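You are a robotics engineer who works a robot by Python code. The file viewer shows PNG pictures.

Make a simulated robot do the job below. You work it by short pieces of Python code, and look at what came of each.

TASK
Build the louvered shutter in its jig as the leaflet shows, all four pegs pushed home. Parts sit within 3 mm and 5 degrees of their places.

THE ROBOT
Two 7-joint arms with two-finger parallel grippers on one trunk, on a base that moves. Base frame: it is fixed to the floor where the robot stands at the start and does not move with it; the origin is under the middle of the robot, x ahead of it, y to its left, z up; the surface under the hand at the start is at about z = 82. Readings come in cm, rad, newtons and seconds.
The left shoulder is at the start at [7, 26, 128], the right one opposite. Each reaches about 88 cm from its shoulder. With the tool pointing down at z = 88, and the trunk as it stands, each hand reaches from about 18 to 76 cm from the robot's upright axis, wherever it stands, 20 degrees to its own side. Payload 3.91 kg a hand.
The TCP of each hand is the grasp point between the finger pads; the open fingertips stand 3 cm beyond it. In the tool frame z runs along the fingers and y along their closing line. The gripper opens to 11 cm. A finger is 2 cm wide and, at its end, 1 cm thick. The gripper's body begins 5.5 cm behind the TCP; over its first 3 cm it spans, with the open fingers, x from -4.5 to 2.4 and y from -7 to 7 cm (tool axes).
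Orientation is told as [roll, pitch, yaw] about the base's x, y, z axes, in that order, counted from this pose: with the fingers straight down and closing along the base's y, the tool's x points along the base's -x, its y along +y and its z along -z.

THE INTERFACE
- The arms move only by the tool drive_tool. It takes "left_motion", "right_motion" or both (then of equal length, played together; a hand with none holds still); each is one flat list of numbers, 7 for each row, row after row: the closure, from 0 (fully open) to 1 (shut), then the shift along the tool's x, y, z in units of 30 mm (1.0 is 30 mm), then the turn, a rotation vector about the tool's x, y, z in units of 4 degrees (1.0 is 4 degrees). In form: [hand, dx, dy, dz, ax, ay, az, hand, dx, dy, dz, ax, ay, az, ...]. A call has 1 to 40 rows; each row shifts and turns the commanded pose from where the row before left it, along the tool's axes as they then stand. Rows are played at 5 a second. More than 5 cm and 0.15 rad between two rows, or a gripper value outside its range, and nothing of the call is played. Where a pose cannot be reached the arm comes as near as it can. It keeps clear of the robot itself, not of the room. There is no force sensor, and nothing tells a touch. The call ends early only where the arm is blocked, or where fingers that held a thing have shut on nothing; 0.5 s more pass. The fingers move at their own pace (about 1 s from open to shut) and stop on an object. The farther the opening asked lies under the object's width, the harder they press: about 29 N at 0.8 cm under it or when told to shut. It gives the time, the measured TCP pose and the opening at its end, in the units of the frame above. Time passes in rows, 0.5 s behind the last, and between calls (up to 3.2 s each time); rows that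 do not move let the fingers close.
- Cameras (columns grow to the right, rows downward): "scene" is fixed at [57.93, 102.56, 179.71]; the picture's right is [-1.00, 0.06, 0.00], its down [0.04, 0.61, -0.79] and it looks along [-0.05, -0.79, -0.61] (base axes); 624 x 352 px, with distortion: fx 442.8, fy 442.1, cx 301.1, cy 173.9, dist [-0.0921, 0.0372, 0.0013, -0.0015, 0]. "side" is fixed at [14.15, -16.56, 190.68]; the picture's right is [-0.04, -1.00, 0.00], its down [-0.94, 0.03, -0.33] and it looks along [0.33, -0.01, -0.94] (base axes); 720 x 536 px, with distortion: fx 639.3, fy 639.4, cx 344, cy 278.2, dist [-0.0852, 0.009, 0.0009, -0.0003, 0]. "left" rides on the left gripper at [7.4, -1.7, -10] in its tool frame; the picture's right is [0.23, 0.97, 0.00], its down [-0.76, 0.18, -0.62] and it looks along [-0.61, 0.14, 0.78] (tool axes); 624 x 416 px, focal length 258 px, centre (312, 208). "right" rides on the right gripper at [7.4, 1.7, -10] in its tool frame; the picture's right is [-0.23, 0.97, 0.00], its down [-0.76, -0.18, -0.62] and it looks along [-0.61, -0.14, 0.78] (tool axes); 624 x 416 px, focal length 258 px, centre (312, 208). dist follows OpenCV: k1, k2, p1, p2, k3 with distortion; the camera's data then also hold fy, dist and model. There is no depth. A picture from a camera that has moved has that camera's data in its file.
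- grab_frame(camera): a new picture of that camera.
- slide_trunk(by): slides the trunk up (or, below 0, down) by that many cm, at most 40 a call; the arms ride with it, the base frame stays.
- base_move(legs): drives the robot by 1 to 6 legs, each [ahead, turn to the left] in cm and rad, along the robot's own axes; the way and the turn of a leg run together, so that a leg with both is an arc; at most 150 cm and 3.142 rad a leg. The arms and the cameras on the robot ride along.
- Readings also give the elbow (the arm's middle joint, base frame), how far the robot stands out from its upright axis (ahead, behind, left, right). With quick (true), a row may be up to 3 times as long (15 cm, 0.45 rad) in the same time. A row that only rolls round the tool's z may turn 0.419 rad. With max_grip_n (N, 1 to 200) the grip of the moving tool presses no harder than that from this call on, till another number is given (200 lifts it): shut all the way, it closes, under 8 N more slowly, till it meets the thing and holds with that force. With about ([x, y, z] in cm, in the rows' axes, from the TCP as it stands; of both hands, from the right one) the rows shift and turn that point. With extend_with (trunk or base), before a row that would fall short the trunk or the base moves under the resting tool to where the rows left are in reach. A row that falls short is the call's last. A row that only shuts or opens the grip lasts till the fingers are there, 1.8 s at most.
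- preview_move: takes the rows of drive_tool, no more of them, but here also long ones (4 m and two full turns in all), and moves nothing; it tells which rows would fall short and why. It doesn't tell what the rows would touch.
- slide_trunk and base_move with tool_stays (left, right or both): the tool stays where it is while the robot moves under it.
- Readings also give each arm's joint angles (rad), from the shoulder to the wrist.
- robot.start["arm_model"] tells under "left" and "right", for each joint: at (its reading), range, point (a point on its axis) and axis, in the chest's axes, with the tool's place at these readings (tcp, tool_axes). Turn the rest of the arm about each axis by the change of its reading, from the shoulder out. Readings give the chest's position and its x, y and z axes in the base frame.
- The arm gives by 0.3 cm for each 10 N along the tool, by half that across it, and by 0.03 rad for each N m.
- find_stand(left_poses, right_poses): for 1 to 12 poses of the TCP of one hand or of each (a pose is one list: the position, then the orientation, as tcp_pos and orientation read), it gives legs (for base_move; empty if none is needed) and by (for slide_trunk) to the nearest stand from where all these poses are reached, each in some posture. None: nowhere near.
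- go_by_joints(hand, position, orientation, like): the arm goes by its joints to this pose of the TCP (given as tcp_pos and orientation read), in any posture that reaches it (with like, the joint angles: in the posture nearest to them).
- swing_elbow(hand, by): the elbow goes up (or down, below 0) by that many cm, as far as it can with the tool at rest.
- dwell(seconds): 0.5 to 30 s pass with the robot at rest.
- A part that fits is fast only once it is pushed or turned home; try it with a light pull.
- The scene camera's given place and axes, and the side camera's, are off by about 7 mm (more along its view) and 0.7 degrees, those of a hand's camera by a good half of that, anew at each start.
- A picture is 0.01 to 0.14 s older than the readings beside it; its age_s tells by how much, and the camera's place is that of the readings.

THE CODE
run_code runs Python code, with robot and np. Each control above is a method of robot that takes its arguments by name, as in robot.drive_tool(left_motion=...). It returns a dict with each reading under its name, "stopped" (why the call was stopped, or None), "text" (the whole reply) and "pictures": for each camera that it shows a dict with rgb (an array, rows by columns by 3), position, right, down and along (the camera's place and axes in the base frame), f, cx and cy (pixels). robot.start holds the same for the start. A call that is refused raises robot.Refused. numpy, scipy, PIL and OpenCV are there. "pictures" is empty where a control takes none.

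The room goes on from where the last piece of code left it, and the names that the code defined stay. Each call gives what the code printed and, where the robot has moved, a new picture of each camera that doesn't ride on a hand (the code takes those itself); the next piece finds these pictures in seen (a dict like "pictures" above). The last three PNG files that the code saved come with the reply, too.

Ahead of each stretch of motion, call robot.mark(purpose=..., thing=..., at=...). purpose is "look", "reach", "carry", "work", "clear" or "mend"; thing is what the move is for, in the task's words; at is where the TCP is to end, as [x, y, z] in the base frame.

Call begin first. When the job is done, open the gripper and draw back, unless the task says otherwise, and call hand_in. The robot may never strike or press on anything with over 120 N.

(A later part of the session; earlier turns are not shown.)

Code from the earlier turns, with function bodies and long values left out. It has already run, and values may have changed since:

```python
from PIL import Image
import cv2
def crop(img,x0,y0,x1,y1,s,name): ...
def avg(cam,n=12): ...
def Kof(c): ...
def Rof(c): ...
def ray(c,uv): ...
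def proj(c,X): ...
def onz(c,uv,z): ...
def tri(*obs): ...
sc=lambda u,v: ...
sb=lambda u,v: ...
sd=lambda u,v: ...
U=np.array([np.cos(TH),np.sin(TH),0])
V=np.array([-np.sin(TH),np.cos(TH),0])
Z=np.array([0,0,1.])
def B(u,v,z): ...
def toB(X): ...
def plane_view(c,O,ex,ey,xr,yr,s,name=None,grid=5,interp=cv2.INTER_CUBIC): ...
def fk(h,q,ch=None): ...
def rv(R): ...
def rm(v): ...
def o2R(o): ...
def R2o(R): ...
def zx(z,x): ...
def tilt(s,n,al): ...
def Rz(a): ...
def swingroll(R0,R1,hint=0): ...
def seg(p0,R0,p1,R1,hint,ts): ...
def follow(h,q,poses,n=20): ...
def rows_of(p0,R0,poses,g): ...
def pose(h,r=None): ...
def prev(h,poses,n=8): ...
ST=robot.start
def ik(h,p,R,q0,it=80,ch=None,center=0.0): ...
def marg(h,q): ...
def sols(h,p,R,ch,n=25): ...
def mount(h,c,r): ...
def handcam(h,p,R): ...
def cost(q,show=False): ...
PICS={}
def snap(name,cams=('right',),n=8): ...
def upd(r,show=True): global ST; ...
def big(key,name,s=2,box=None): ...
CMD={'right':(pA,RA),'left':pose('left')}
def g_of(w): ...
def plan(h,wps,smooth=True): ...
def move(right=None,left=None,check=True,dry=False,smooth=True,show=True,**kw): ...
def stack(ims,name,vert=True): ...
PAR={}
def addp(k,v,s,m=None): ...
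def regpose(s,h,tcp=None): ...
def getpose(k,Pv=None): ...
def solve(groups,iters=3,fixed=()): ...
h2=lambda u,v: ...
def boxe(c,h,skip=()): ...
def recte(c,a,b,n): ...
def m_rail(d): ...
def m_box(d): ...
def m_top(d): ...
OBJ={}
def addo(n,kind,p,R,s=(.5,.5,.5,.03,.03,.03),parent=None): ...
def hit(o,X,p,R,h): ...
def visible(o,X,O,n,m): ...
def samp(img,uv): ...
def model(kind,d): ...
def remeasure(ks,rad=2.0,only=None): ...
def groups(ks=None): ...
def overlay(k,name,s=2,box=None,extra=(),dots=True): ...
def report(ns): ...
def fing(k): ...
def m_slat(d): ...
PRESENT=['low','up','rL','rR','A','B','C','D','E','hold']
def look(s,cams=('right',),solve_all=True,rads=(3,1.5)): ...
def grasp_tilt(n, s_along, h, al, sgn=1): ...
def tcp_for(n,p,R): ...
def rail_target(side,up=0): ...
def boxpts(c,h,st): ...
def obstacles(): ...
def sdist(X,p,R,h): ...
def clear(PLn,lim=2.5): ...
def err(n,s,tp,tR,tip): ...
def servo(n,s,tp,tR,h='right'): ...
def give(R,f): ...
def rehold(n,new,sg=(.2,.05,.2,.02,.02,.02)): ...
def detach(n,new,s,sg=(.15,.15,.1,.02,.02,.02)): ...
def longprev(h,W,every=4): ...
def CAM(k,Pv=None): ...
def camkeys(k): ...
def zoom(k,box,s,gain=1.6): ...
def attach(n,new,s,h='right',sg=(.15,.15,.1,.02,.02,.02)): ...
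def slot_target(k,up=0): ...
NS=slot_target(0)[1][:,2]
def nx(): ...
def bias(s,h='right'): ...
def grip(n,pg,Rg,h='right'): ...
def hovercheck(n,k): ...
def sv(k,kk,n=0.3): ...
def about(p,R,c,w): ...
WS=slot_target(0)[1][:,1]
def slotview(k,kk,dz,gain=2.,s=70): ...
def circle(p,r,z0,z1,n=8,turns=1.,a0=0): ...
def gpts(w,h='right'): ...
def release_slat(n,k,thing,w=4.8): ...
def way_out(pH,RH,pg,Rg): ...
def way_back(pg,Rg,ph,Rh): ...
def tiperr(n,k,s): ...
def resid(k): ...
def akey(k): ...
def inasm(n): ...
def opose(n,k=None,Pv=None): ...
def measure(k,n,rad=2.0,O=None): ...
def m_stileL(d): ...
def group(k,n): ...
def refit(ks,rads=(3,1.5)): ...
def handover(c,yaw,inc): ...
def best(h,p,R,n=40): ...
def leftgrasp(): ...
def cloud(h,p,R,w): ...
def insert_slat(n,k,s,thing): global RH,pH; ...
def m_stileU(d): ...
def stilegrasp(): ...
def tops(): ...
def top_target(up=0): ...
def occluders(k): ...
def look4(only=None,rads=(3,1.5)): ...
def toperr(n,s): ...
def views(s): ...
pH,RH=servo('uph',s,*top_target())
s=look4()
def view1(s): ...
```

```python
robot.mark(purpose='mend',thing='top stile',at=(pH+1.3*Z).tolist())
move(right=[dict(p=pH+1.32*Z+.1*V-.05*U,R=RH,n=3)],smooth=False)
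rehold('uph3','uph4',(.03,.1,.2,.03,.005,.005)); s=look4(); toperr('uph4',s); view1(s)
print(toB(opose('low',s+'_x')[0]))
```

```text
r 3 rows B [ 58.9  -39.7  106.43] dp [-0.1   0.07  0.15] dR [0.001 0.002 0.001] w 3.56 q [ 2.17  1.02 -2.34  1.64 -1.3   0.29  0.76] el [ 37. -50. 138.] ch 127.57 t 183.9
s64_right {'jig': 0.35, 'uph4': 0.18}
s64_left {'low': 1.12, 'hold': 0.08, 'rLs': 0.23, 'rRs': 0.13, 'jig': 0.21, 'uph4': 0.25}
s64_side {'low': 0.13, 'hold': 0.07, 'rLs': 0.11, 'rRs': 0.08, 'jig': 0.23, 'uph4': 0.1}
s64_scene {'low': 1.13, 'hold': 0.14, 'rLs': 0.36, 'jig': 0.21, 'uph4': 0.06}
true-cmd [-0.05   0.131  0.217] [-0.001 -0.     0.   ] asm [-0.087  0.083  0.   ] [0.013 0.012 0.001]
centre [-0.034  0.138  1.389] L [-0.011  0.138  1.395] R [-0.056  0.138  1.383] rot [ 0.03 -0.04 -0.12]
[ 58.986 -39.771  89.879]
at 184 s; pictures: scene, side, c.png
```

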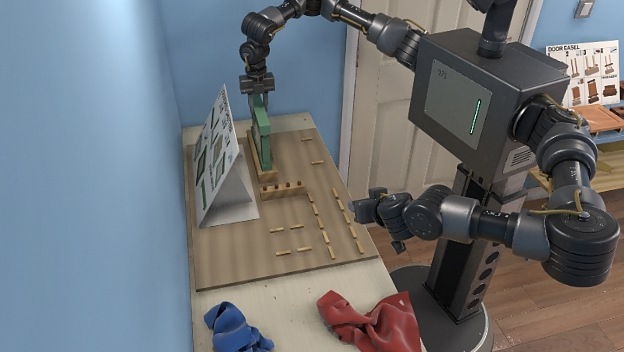

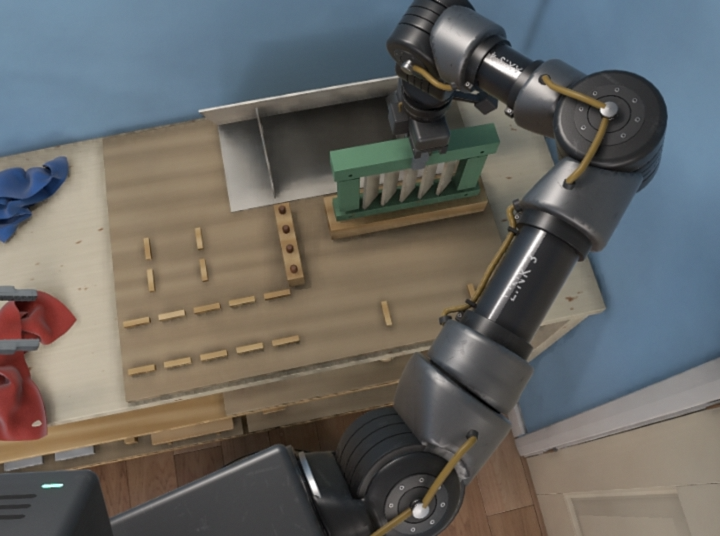

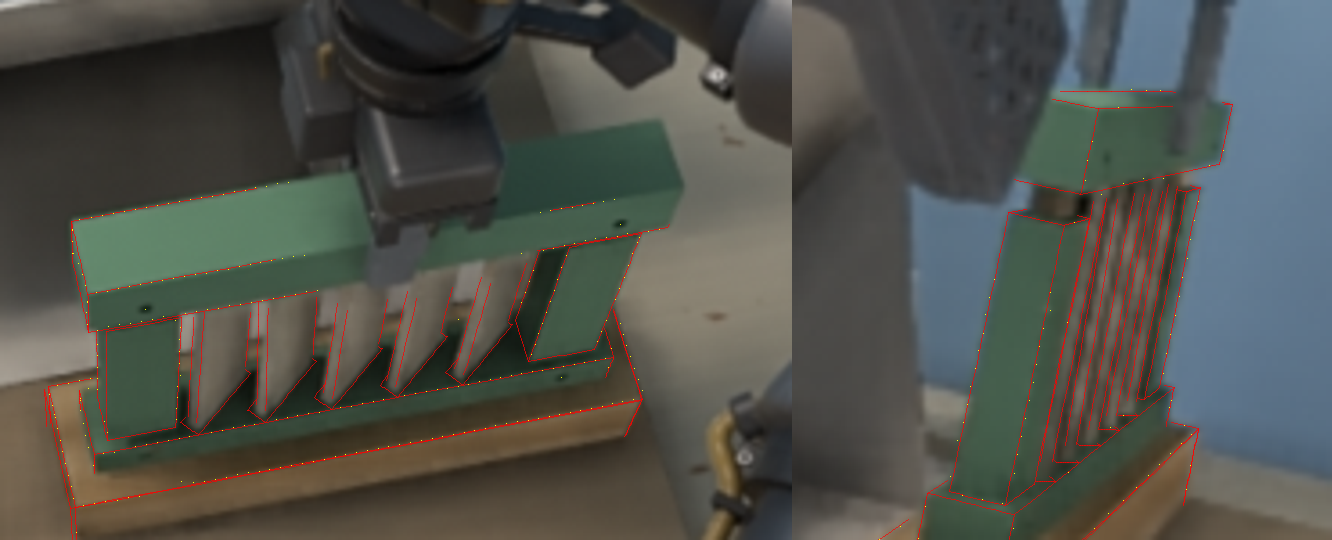

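```python
p0=CMD['right'][0]-(-.034*U+.138*V)-.24*Z   # nominal, at stuck level with zero load
c0=B(58.99,-39.77,102.42)
def st_(w=0,n=0,z=0,tv=0,tu=0,tz=0,**k):
    p,R=about(p0,RH,c0,np.radians(tv*V+tu*U+tz*Z));return dict(p=p+w*WS+n*NS+z*Z,R=R,**k)
W=[st_(-.1,0,.15,-1.5),st_(-.15,0,.02,-2.5),st_(-.15,0,-.12,-2.5),st_(.1,0,-.15,-2.5)]
for i in range(9):
    a=2*np.pi*i/8;W.append(st_(.35*np.cos(a),.33*np.sin(a),-.16-.012*i,-2.5+.2*i))
W.append(st_(0,0,-.3,0,n=0) if 0 else st_(0,0,-.3,0))
robot.mark(purpose='mend',thing='top stile',at=W[-1]['p'].tolist())
move(right=W,smooth=False)
s=look4(); toperr('uph4',s)
```

```text
r 14 rows B [ 58.93 -39.8  105.9 ] dp [-0.11  0.11  0.16] dR [-0.     0.002  0.003] w 3.56 q [ 2.15  1.02 -2.33  1.63 -1.3   0.28  0.75] el [ 38. -50. 138.] ch 127.59 t 187.1
s65_right {'jig': 0.34, 'uph4': 0.18}
s65_left {'low': 0.43, 'hold': 0.08, 'rLs': 0.24, 'rRs': 0.08, 'jig': 0.15, 'uph4': 0.12}
s65_side {'low': 0.17, 'hold': 0.07, 'rLs': 0.29, 'rRs': 0.08, 'jig': 0.21, 'uph4': 0.1}
s65_scene {'low': 0.82, 'hold': 0.12, 'rLs': 0.34, 'jig': 0.2, 'uph4': 0.1}
true-cmd [-0.026  0.131  0.178] [-0.001 -0.     0.002] asm [-0.087  0.049  0.001] [0.013 0.012 0.001]
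centre [ 0.027 -0.004  0.82 ] L [ 0.02  -0.004  0.851] R [ 0.033 -0.004  0.789] rot [0.17 0.01 0.04]
at 187 s; pictures: scene, side
```

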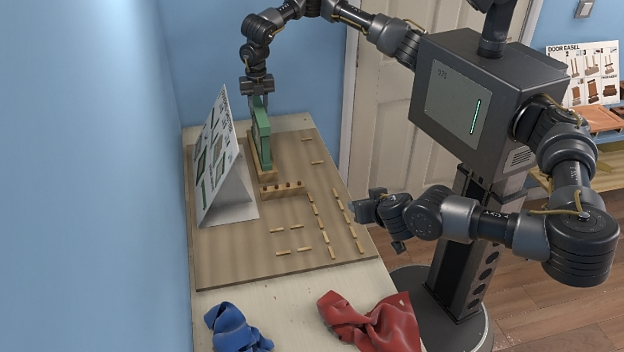

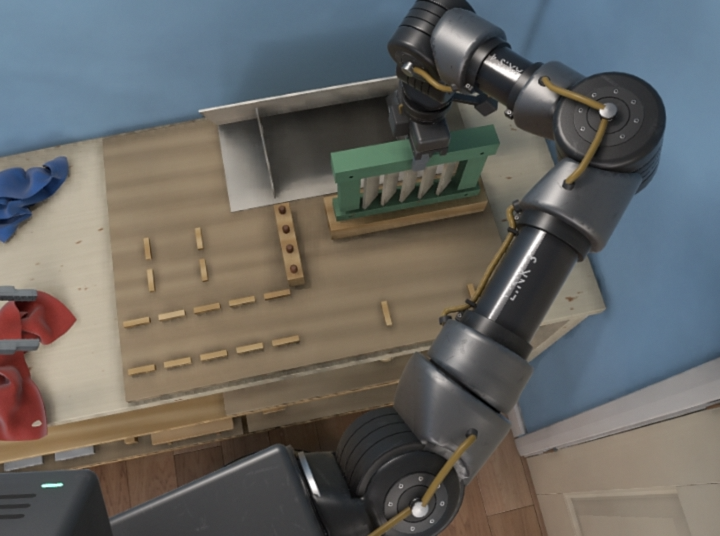

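```python
W=[dict(p=CMD['right'][0]-1.25*Z,R=RH,n=5)]
robot.mark(purpose='work',thing='top stile',at=W[-1]['p'].tolist())
move(right=W,smooth=False)
rehold('uph4','uph5',(.03,.1,.2,.03,.005,.005));s=look4(); toperr('uph5',s);view1(s)
```

```text
r 5 rows B [ 58.93 -39.84 105.03] dp [-0.11  0.07  0.54] dR [-0.001 -0.003  0.003] w 3.56 q [ 2.12  1.03 -2.33  1.63 -1.28  0.26  0.75] el [ 38. -50. 137.] ch 127.63 t 188.3
s66_right {'jig': 0.25, 'uph5': 0.18}
s66_left {'low': 0.29, 'hold': 0.09, 'rLs': 0.1, 'rRs': 0.14, 'jig': 0.18, 'uph5': 0.13}
s66_side {'low': 0.17, 'hold': 0.07, 'rLs': 0.14, 'rRs': 0.13, 'jig': 0.18, 'uph5': 0.1}
s66_scene {'low': 0.85, 'hold': 0.12, 'rLs': 0.31, 'jig': 0.2, 'uph5': 0.14}
true-cmd [-0.075  0.116  0.563] [-0.003 -0.004  0.002] asm [-0.094  0.05   0.   ] [0.013 0.012 0.001]
centre [-0.019  0.009 -0.038] L [-0.028  0.009 -0.01 ] R [-0.011  0.009 -0.067] rot [ 0.15 -0.22  0.05]
at 188 s; pictures: scene, side, c.png
```

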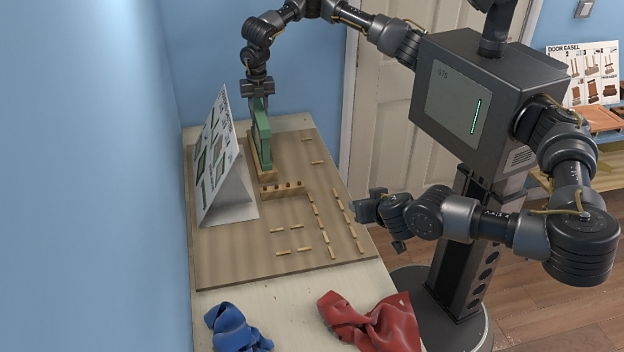

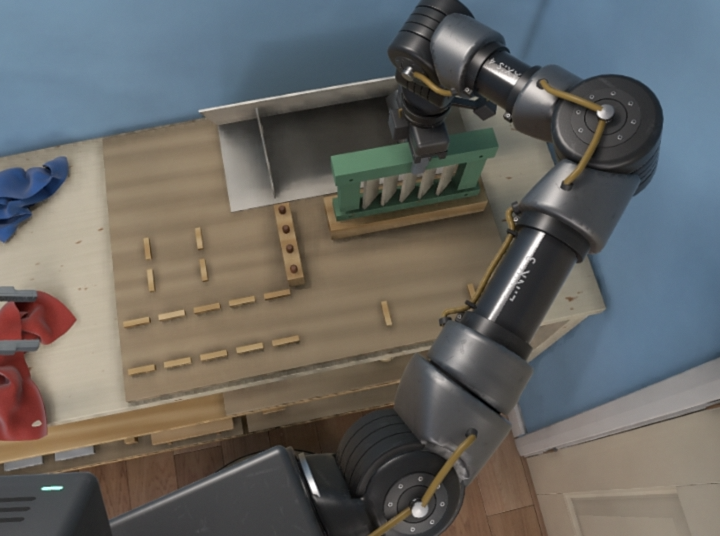

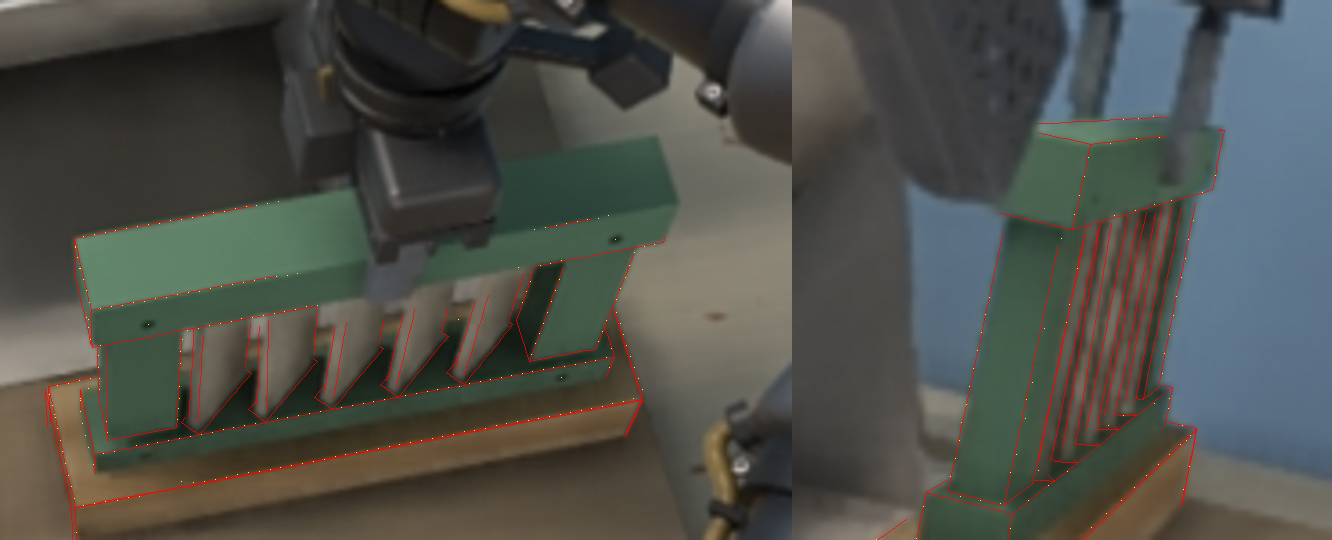

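```python
def bq(h,p,R,hd,cz,n=12,q0=None):
    Rb=Rz(hd);ch=np.array([0,0,cz]);S=[q for q in sols(h,Rb.T@p,Rb.T@R,ch,n) if q[1]<1.57]
    q,e=ik(h,Rb.T@p,Rb.T@R,np.array(ST[h+'_joint angles']),center=.3,ch=ch,it=80)
    if e<1e-2:S.append(q)
    if not S: return 'none'
    q=max(S,key=lambda q:marg(h,q));return '%s m%.2f el %s'%(q.round(2),marg(h,q),toB(Rb@fk(h,q,ch)[2][3]).round(0))
for hd in(.385,):
  for cz in(127.6,):
    for u in(50,61.4):
        print('pick back',u,bq('right',B(u,-17.9,90),tilt(U,Z,-20),hd,cz))
        print('pick fwd ',u,bq('right',B(u,-17.9,90),tilt(-U,Z,-20),hd,cz))
    for v in(-29.3,-50.3):
        for z in(89.7,103):
            for u in(49,54):
                print('ins',v,z,u,bq('right',B(u,v,z),tilt(U,Z,70),hd,cz))
```

```text
(h, p, R, q0, it=80, ch=None, center=0.0)
pick back 50 [ 1.68  0.57 -2.25  1.7  -1.03  0.35 -0.26] m0.32 el [ 49. -35. 129.]
pick fwd  50 [ 0.14 -0.24  0.37  2.19 -0.61 -1.95  0.35] m0.06 el [ 19. -14.  91.]
pick back 61.4 [ 1.64  0.34 -2.41  1.1  -1.04  0.7  -0.58] m0.16 el [ 50. -27. 128.]
pick fwd  61.4 [ 0.34  0.07  0.04  1.83 -0.03 -1.82  0.19] m0.18 el [ 28. -23.  93.]
ins -29.3 89.7 49 [-0.21  0.87 -0.82  2.2   1.08 -0.62 -2.78] m0.22 el [ 15. -51. 102.]
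ins -29.3 89.7 54 [ 0.11  0.97 -1.11  2.08  1.12 -0.72 -2.59] m0.35 el [ 23. -52. 104.]
ins -29.3 103 49 none
ins -29.3 103 54 [ 0.17 -0.06  0.92  2.47 -1.47 -1.01 -2.16] m0.00 el [ 21. -22.  91.]
ins -50.3 89.7 49 [-0.36  0.27  0.94  1.88 -0.78 -0.28 -2.59] m0.42 el [  4. -38.  93.]
ins -50.3 89.7 54 [-0.35  1.38 -0.74  1.78  0.81 -0.35 -1.85] m0.65 el [ 19. -60. 118.]
ins -50.3 103 49 [-0.33  0.46  1.12  2.19 -1.1  -0.44 -2.07] m0.32 el [  7. -45.  96.]
ins -50.3 103 54 [-0.33  0.58  0.92  2.09 -0.89 -0.49 -2.1 ] m0.42 el [ 10. -48.  98.]
at 188 s; pictures: none, as the robot has not moved
```

```python
def cq(h,p,R,hd,cz,q0=None,q7=None):
    Rb=Rz(hd);ch=np.array([0,0,cz]);q0=np.array(ST[h+'_joint angles']) if q0 is None else q0.copy()
    if q7 is not None:q0[6]=q7
    q,e=ik(h,Rb.T@p,Rb.T@R,q0,center=.3,ch=ch,it=80)
    return '%s e%.3f m%.2f el %s'%(q.round(2),e,marg(h,q),toB(Rb@fk(h,q,ch)[2][3]).round(0))
for hd in(.385,0,-.2):
  for al in(35,):
    cz=127.6;print('---',hd,al)
    for u in(50,61.4):
        print('pick fwd ',u,cq('right',B(u-1.5,-17.9,90),tilt(-U,Z,-al),hd,cz,q7=2))
    for v in(-29.3,-50.3):
        for z in(90,103.4):
            for u in(50,):
                print('ins',v,z,u,cq('right',B(u,v,z),tilt(U,Z,90-al),hd,cz,q7=-1))
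    for t in(30,50,70): print('left',t,cq('left',B(59,-31,105),tilt(-V,Z,t),hd,cz))
```

```text
--- 0.385 35
pick fwd  50 [ 1.67  0.62 -2.57  2.3  -0.55 -1.11  3.  ] e0.127 m0.00 el [ 48. -37. 128.]
pick fwd  61.4 [ 1.56  0.68 -2.15  1.96 -0.91 -0.82  2.94] e0.000 m0.06 el [ 47. -39. 126.]
ins -29.3 90 50 [ 0.75  1.08 -2.01  2.27  1.42 -1.03 -2.49] e0.000 m0.05 el [ 32. -52. 112.]
ins -29.3 103.4 50 [ 1.83  1.34 -2.5   2.51  0.   -1.25 -1.26] e0.079 m0.00 el [ 31. -57. 128.]
ins -50.3 90 50 [ 1.44  1.62 -2.57  1.96  0.57 -0.46 -1.68] e0.000 m0.00 el [ 20. -61. 125.]
ins -50.3 103.4 50 [ 2.4   2.22 -2.18  2.2  -0.9  -0.5  -1.6 ] e0.000 m0.31 el [  7. -58. 111.]
left 30 [ 0.88 -0.4  -1.01  1.01 -0.5  -0.6   3.  ] e0.942 m0.00 el [ 32.  16. 107.]
left 50 [ 0.79 -0.4  -0.72  1.05 -0.79 -0.48  3.  ] e0.810 m0.00 el [ 30.  16. 105.]
left 70 [ 0.82 -0.4  -0.67  0.87 -0.85 -0.13  3.  ] e0.720 m0.00 el [ 31.  16. 106.]
--- 0 35
pick fwd  50 [ 1.37  0.3  -1.85  1.96 -1.24 -0.92  3.  ] e0.000 m0.00 el [ 37. -41. 119.]
pick fwd  61.4 [ 1.53  0.19 -2.08  1.56 -0.8  -0.6   2.69] e0.000 m0.31 el [ 39. -38. 125.]
ins -29.3 90 50 [ 1.35  0.67 -2.32  2.03  0.42 -1.12 -1.51] e0.000 m0.25 el [ 28. -53. 119.]
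ins -29.3 103.4 50 [ 1.76  0.64 -2.14  2.29 -0.8  -1.1  -0.39] e0.000 m0.23 el [ 30. -52. 132.]
ins -50.3 90 50 [ 1.37  1.11 -2.23  1.8   0.25 -0.51 -1.54] e0.000 m0.34 el [ 15. -62. 122.]
ins -50.3 103.4 50 [ 1.75  1.26 -2.17  2.03 -0.22 -0.53 -1.35] e0.000 m0.39 el [ 10. -64. 128.]
left 30 [ 1.74 -0.4  -2.25  0.7  -0.48  0.66 -1.36] e0.019 m0.00 el [ 42.   2. 131.]
left 50 [ 1.72 -0.23 -2.32  0.98  0.02  0.39 -1.18] e0.000 m0.18 el [ 45.   8. 131.]
left 70 [ 1.54 -0.1  -2.19  1.03  0.27  0.27 -1.36] e0.000 m0.31 el [ 47.  12. 125.]
--- -0.2 35
pick fwd  50 [ 1.53  0.03 -2.09  1.79 -0.91 -0.74  2.87] e0.000 m0.13 el [ 33. -39. 125.]
pick fwd  61.4 [ 1.51 -0.06 -2.08  1.32 -0.74 -0.46  2.55] e0.000 m0.34 el [ 34. -36. 124.]
ins -29.3 90 50 [ 1.38  0.45 -2.2   1.88  0.08 -1.01 -1.28] e0.000 m0.36 el [ 24. -52. 119.]
ins -29.3 103.4 50 [ 1.71  0.44 -2.05  2.1  -0.65 -0.98 -0.62] e0.000 m0.41 el [ 25. -52. 131.]
ins -50.3 90 50 [ 1.38  0.82 -2.15  1.65  0.12 -0.45 -1.47] e0.000 m0.42 el [ 13. -61. 121.]
ins -50.3 103.4 50 [ 1.7   0.92 -2.11  1.87 -0.22 -0.47 -1.28] e0.000 m0.46 el [ 10. -62. 129.]
left 30 [ 1.91 -0.15 -2.49  1.14 -0.17  0.48 -1.03] e0.000 m0.08 el [ 47.   2. 138.]
left 50 [ 1.79  0.07 -2.31  1.31 -0.02  0.18 -1.22] e0.000 m0.25 el [ 51.   9. 134.]
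left 70 [ 1.59  0.21 -2.19  1.34  0.26  0.08 -1.44] e0.000 m0.38 el [ 53.  13. 127.]
at 188 s; pictures: none, as the robot has not moved
```

```python
for hd in(-.15,-.25):
  for al in(20,):
    cz=127.6;print('---',hd,al)
    for u in(50,61.4):
        print('pick fwd ',u,cq('right',B(u-1,-17.9,90.3),tilt(-U,Z,-al),hd,cz,q7=2))
    for v in(-29.3,-50.3):
        for z in(89.7,103.1):
            for u in(47,54):
                print('ins',v,z,u,cq('right',B(u,v,z),tilt(U,Z,90-al),hd,cz,q7=-1))
k='s66_left';p,R=getpose('t_'+k);w=PICS[k]['w'];print(w)
ims=[plane_view(CAM(k),p+R[:,1]*sg*w/2,R[:,0],R[:,2],(-2,2),(-2,4),90,grid=1) for sg in(-1,1)]
stack(ims,'a.png',False)
# which pictures show the pegs best
Xp=np.array([B(u,-17.9,88) for u in(50,53.8,57.6,61.4)]);rank=[]
for k in PICS:
    try:c=CAM(k)
    except Exception: continue
    d=(Xp-c['position'])@c['along']
    if d.min()<3: continue
    uv=proj(c,Xp);H,Wd=PICS[k]['rgb'].shape[:2]
    ok=(uv[:,0]>5)&(uv[:,0]<Wd-5)&(uv[:,1]>5)&(uv[:,1]<(H-5 if 'side' in k or 'scene' in k else 260))
    if ok.any(): rank.append((round(d[ok].mean()/c['f'],3),k,int(ok.sum())))
rank.sort();print(rank[:40])
```

```text
--- -0.15 20
pick fwd  50 [ 1.59  0.04 -2.06  1.69 -0.99 -0.37  2.87] e0.000 m0.14 el [ 35. -38. 127.]
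pick fwd  61.4 [ 1.56 -0.1  -2.09  1.14 -0.89 -0.09  2.56] e0.000 m0.30 el [ 36. -32. 126.]
ins -29.3 89.7 47 [ 0.96  0.57 -2.08  1.91  1.08 -0.87 -2.33] e0.000 m0.38 el [ 18. -52. 107.]
ins -29.3 89.7 54 [ 1.22  0.43 -2.3   1.71  0.83 -0.94 -1.81] e0.000 m0.27 el [ 25. -50. 113.]
ins -29.3 103.1 47 [ 0.78  0.66 -1.45  2.25  0.76 -1.12 -2.6 ] e0.000 m0.26 el [ 13. -54. 105.]
ins -29.3 103.1 54 [ 1.53  0.53 -2.22  2.03  0.45 -1.12 -1.57] e0.000 m0.35 el [ 25. -54. 124.]
ins -50.3 89.7 47 [ 1.19  0.93 -2.21  1.69  0.69 -0.44 -1.78] e0.000 m0.35 el [ 10. -61. 117.]
ins -50.3 89.7 54 [ 1.23  0.79 -2.17  1.49  0.56 -0.41 -1.62] e0.000 m0.39 el [ 15. -59. 116.]
ins -50.3 103.1 47 [ 1.51  1.11 -2.16  2.    0.35 -0.55 -1.7 ] e0.000 m0.41 el [  6. -64. 125.]
ins -50.3 103.1 54 [ 1.53  0.95 -2.13  1.8   0.26 -0.51 -1.55] e0.000 m0.44 el [ 12. -62. 125.]
--- -0.25 20
pick fwd  50 [ 1.58 -0.07 -2.05  1.58 -0.97 -0.32  2.78] e0.000 m0.22 el [ 32. -37. 127.]
pick fwd  61.4 [ 1.54 -0.26 -2.12  0.96 -0.88 -0.    2.47] e0.000 m0.14 el [ 33. -30. 125.]
ins -29.3 89.7 47 [ 1.03  0.47 -2.13  1.84  0.95 -0.87 -2.19] e0.000 m0.44 el [ 16. -52. 108.]
ins -29.3 89.7 54 [ 1.24  0.32 -2.28  1.63  0.68 -0.9  -1.71] e0.000 m0.29 el [ 23. -49. 114.]
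ins -29.3 103.1 47 [ 1.19  0.58 -1.91  2.17  0.7  -1.13 -2.18] e0.000 m0.35 el [ 16. -56. 114.]
ins -29.3 103.1 54 [ 1.55  0.41 -2.19  1.94  0.28 -1.06 -1.42] e0.000 m0.38 el [ 23. -53. 125.]
ins -50.3 89.7 47 [ 1.2   0.81 -2.16  1.62  0.59 -0.41 -1.74] e0.000 m0.40 el [  9. -60. 116.]
ins -50.3 89.7 54 [ 1.23  0.66 -2.14  1.4   0.48 -0.37 -1.59] e0.000 m0.43 el [ 14. -58. 116.]
ins -50.3 103.1 47 [ 1.5   0.97 -2.11  1.92  0.29 -0.53 -1.65] e0.000 m0.46 el [  5. -63. 124.]
ins -50.3 103.1 54 [ 1.51  0.8  -2.08  1.7   0.21 -0.47 -1.52] e0.000 m0.48 el [ 11. -61. 124.]
6.02
[(np.float64(0.064), 's8_right', 1), (np.float64(0.064), 's9_right', 1), (np.float64(0.065), 's7_right', 1), (np.float64(0.089), 's29_right', 4), (np.float64(0.09), 's20_right', 3), (np.float64(0.091), 's19_right', 3), (np.float64(0.093), 's18_right', 3), (np.float64(0.097), 's24_right', 3), (np.float64(0.097), 's26_right', 3), (np.float64(0.097), 's27_right', 3), (np.float64(0.097), 's28_right', 3), (np.float64(0.098), 's25_right', 3), (np.float64(0.099), 's23_right', 3), (np.float64(0.099), 's41_right', 4), (np.float64(0.099), 's42_right', 4), (np.float64(0.099), 's44_right', 4), (np.float64(0.1), 's33_right', 4), (np.float64(0.1), 's34_right', 4), (np.float64(0.1), 's36_right', 4), (np.float64(0.1), 's37_right', 4), (np.float64(0.1), 's39_right', 4), (np.float64(0.1), 's40_right', 4), (np.float64(0.1), 's43_right', 4), (np.float64(0.101), 's35_right', 4), (np.float64(0.101), 's38_right', 4), (np.float64(0.102), 's32_right', 4), (np.float64(0.106), 's48_right', 4), (np.float64(0.106), 's49_right', 4), (np.float64(0.109), 's47_right', 4), (np.float64(0.113), 's53_left', 4), (np.float64(0.113), 's54_left', 4), (np.float64(0.113), 's55_left', 4), (np.float64(0.129), 's1_right', 4), (np.float64(0.136), 's50_left',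 4), (np.float64(0.147), 's0_right', 1), (np.float64(0.148), 's66_right', 4), (np.float64(0.151), 's62_right', 4), (np.float64(0.151), 's63_right', 4), (np.float64(0.151), 's65_right', 4), (np.float64(0.152), 's64_right', 4)]
at 188 s; pictures: a.png
```

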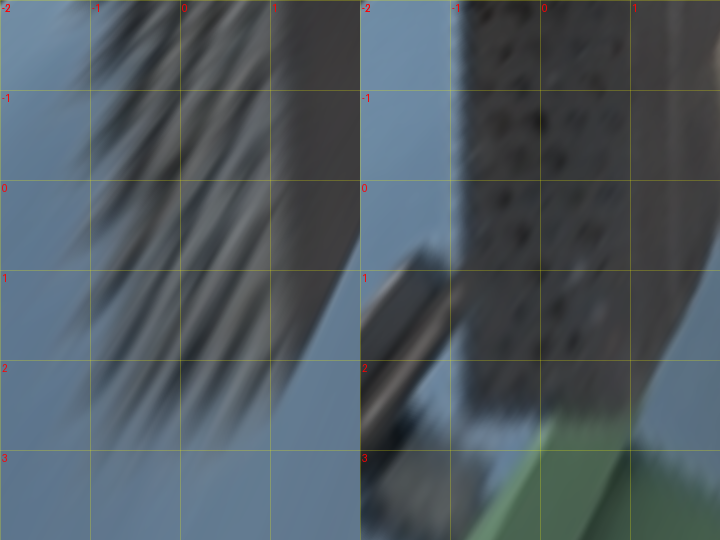

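```python
ims=[]
for k in['s8_right','s29_right','s41_right','s53_left']:
    c=CAM(k);uv=proj(c,Xp);row=[];print(k,toB(c['position']).round(1),uv.round(0).tolist())
    for q in uv:
        x,y=q.round().astype(int)
        if 20<x<604 and 20<y<396: row.append(zoom(k,(x-20,y-20,x+20,y+20),7,1.3))
    if row: ims.append(stack(row,None,False))
stack(ims,'a.png')
```

```text
s8_right [ 45.7 -28.  100.7] [[721.0, -420.0], [575.0, -148.0], [513.0, -32.0], [478.0, 32.0]]
s29_right [ 47.9 -44.1 102.5] [[585.0, 13.0], [522.0, 53.0], [476.0, 83.0], [440.0, 106.0]]
s41_right [ 47.1 -47.2 104.4] [[586.0, 29.0], [530.0, 63.0], [487.0, 89.0], [453.0, 110.0]]
s53_left [ 45.5  10.9 102.4] [[345.0, 63.0], [377.0, 72.0], [409.0, 80.0], [439.0, 89.0]]
at 188 s; pictures: a.png
```

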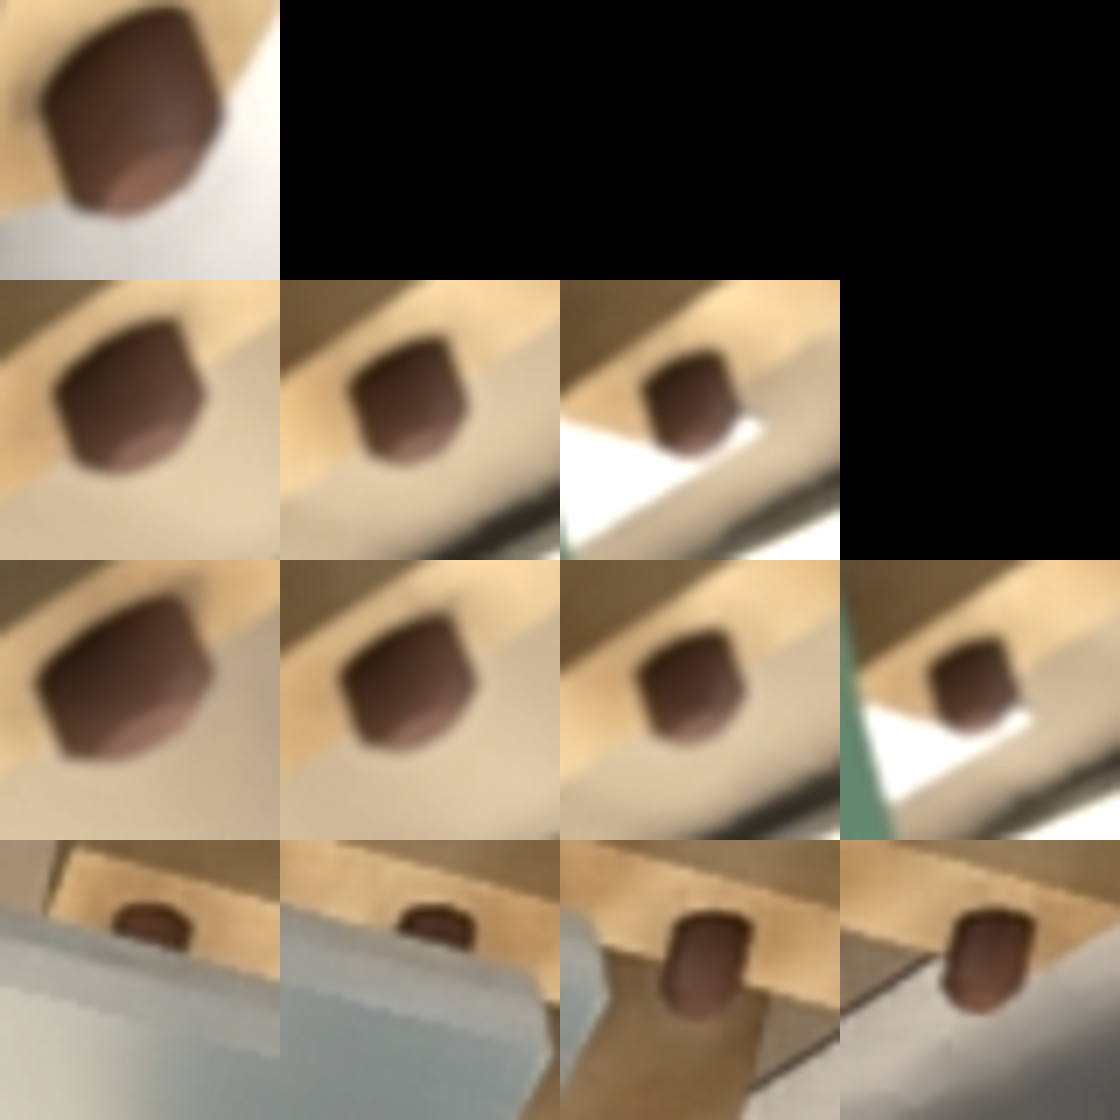

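```python
from scipy.optimize import least_squares
from scipy.ndimage import map_coordinates
_a=np.linspace(0,2*np.pi,48,endpoint=False);_t=np.linspace(0,2*np.pi,360,endpoint=False);DIRS=np.c_[np.cos(_t),np.sin(_t)]
def rings(p,ax,prof):
    e1=np.cross(ax,[.3,.5,.8]);e1/=np.linalg.norm(e1);e2=np.cross(ax,e1)
    return np.concatenate([p+ax*z+r*(np.cos(_a)[:,None]*e1+np.sin(_a)[:,None]*e2) for r,z in prof])
def hulld(uv,x): return (x@DIRS.T-(uv@DIRS.T).max(0)).max(1)
def outline(uv,step=1.5):
    H=cv2.convexHull(uv.astype(np.float32))[:,0].astype(float);H=np.r_[H,H[:1]];s=np.r_[0,np.cumsum(np.linalg.norm(np.diff(H,axis=0),axis=1))]
    t=np.arange(0,s[-1],step);f=lambda t:np.c_[np.interp(t%s[-1],s,H[:,0]),np.interp(t%s[-1],s,H[:,1])]
    P=f(t);T=f(t+.5)-f(t-.5);N=np.c_[T[:,1],-T[:,0]];N/=np.linalg.norm(N,axis=1)[:,None];N*=np.sign(((P-P.mean(0))*N).sum(1))[:,None];return P,N
def edges(k,P,N,rad=2.,thr=10):
    im=PICS[k]['rgb'].astype(float);t=np.arange(-rad-1,rad+1.01,.1);X=P[:,None]+t[None,:,None]*N[:,None]
    pr=np.stack([map_coordinates(im[...,c],[X[...,1]-.5,X[...,0]-.5],order=1,mode='nearest') for c in range(3)],-1)
    g=np.linalg.norm(pr[:,10:]-pr[:,:-10],axis=-1);tt=t[5:-5];out=[]
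    for i in range(len(P)):
        j=g[i].argmax()
        if g[i,j]<thr or abs(tt[j])>rad: continue
        w=np.clip(g[i]-.5*g[i,j],0,None)*(abs(tt-tt[j])<1.6);out.append(P[i]+N[i]*(w@tt)/w.sum())
    return np.array(out).reshape(-1,2)
headp=lambda x:[(x[0],0),(x[0],x[1]),(x[2],x[3])]
obs=[('s8_right',[3]),('s29_right',[0,1,2]),('s41_right',[0,1,2]),('s33_right',[0,1,2]),('s53_left',[2,3]),('s1_right',[0,1,2,3]),('s66_left',[0,1,2,3]),('s65_left',[0,1,2,3]),('s66_side',[0,1,2,3]),('s65_side',[0,1,2,3]),('s66_scene',[0,1,2,3])]
x=np.r_[.6,1.1,.4,1.35,87.1,50,53.8,57.6,61.4,[-17.9]*4];CC={k:CAM(k) for k,_ in obs}
hp=lambda x,i:rings(B(x[5+i],x[9+i],x[4]),Z,headp(x))
for rad in(3,1.5,1.2):
    E={(k,i):edges(k,*outline(proj(CC[k],hp(x,i))),rad) for k,I in obs for i in I}
    f=lambda x:np.concatenate([hulld(proj(CC[k],hp(x,i)),e) for (k,i),e in E.items()])
    x=least_squares(f,x,loss='soft_l1',f_scale=.3).x;print(x.round(3),f(x).std())
print({k+str(i):round(float(hulld(proj(CC[k],hp(x,i)),e).std()),2) for (k,i),e in E.items() if len(e)})
PEG=[B(x[5+i],x[9+i],x[4]) for i in range(4)];HD=x[:4].copy()
print(toB(opose('hold')[0]))
```

```text
[  0.622   0.94    0.367   1.253  87.151  50.036  53.845  57.651  61.438 -17.87  -17.873 -17.875 -17.888] 0.2960050700569319
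[  0.621   0.939   0.371   1.251  87.149  50.037  53.845  57.649  61.439 -17.868 -17.871 -17.875 -17.888] 0.1762432766506625
[  0.621   0.939   0.372   1.251  87.15   50.037  53.845  57.649  61.439 -17.868 -17.872 -17.875 -17.888] 0.17498085620008008
{'s8_right3': 0.08, 's29_right0': 0.13, 's29_right1': 0.14, 's29_right2': 0.1, 's41_right0': 0.11, 's41_right1': 0.09, 's41_right2': 0.08, 's33_right0': 0.14, 's33_right1': 0.14, 's33_right2': 0.14, 's53_left2': 0.17, 's53_left3': 0.15, 's1_right0': 0.15, 's1_right1': 0.16, 's1_right2': 0.24, 's66_left0': 0.12, 's66_left1': 0.14, 's66_left2': 0.18, 's66_left3': 0.18, 's65_left0': 0.16, 's65_left1': 0.33, 's65_left2': 0.16, 's65_left3': 0.24, 's66_side0': 0.09, 's66_side1': 0.13, 's66_side2': 0.09, 's66_side3': 0.11, 's65_side0': 0.09, 's65_side1': 0.13, 's65_side2': 0.09, 's65_side3': 0.12, 's66_scene0': 0.05, 's66_scene1': 0.15, 's66_scene2': 0.17, 's66_scene3': 0.09}
[ 55.739 -17.871  87.1  ]
at 188 s; pictures: none, as the robot has not moved
```

```python
print([k for k in PICS if 'side' in k or 'scene' in k][:12])
a=robot.start['pictures'];print(a.keys())
Image.fromarray(a['side']['rgb']).resize((1440,1072),Image.BICUBIC).save('a.png')
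stack([Image.fromarray(a['scene']['rgb']).resize((1248,704),Image.BICUBIC),zoom('s66_scene',(0,0,624,352),2,1)],'b.png')
zoom('s66_side',(400,200,720,536),4,1.8).save('c.png')
```

```text
['s0_scene', 's0_side', 's6_scene', 's10_scene', 's12_scene', 's15_scene', 's15_side', 's18_scene', 's20_scene', 's20_side', 's21_scene', 's21_side']
dict_keys(['scene', 'right', 'left', 'side'])
at 188 s; pictures: a.png, b.png, c.png
```

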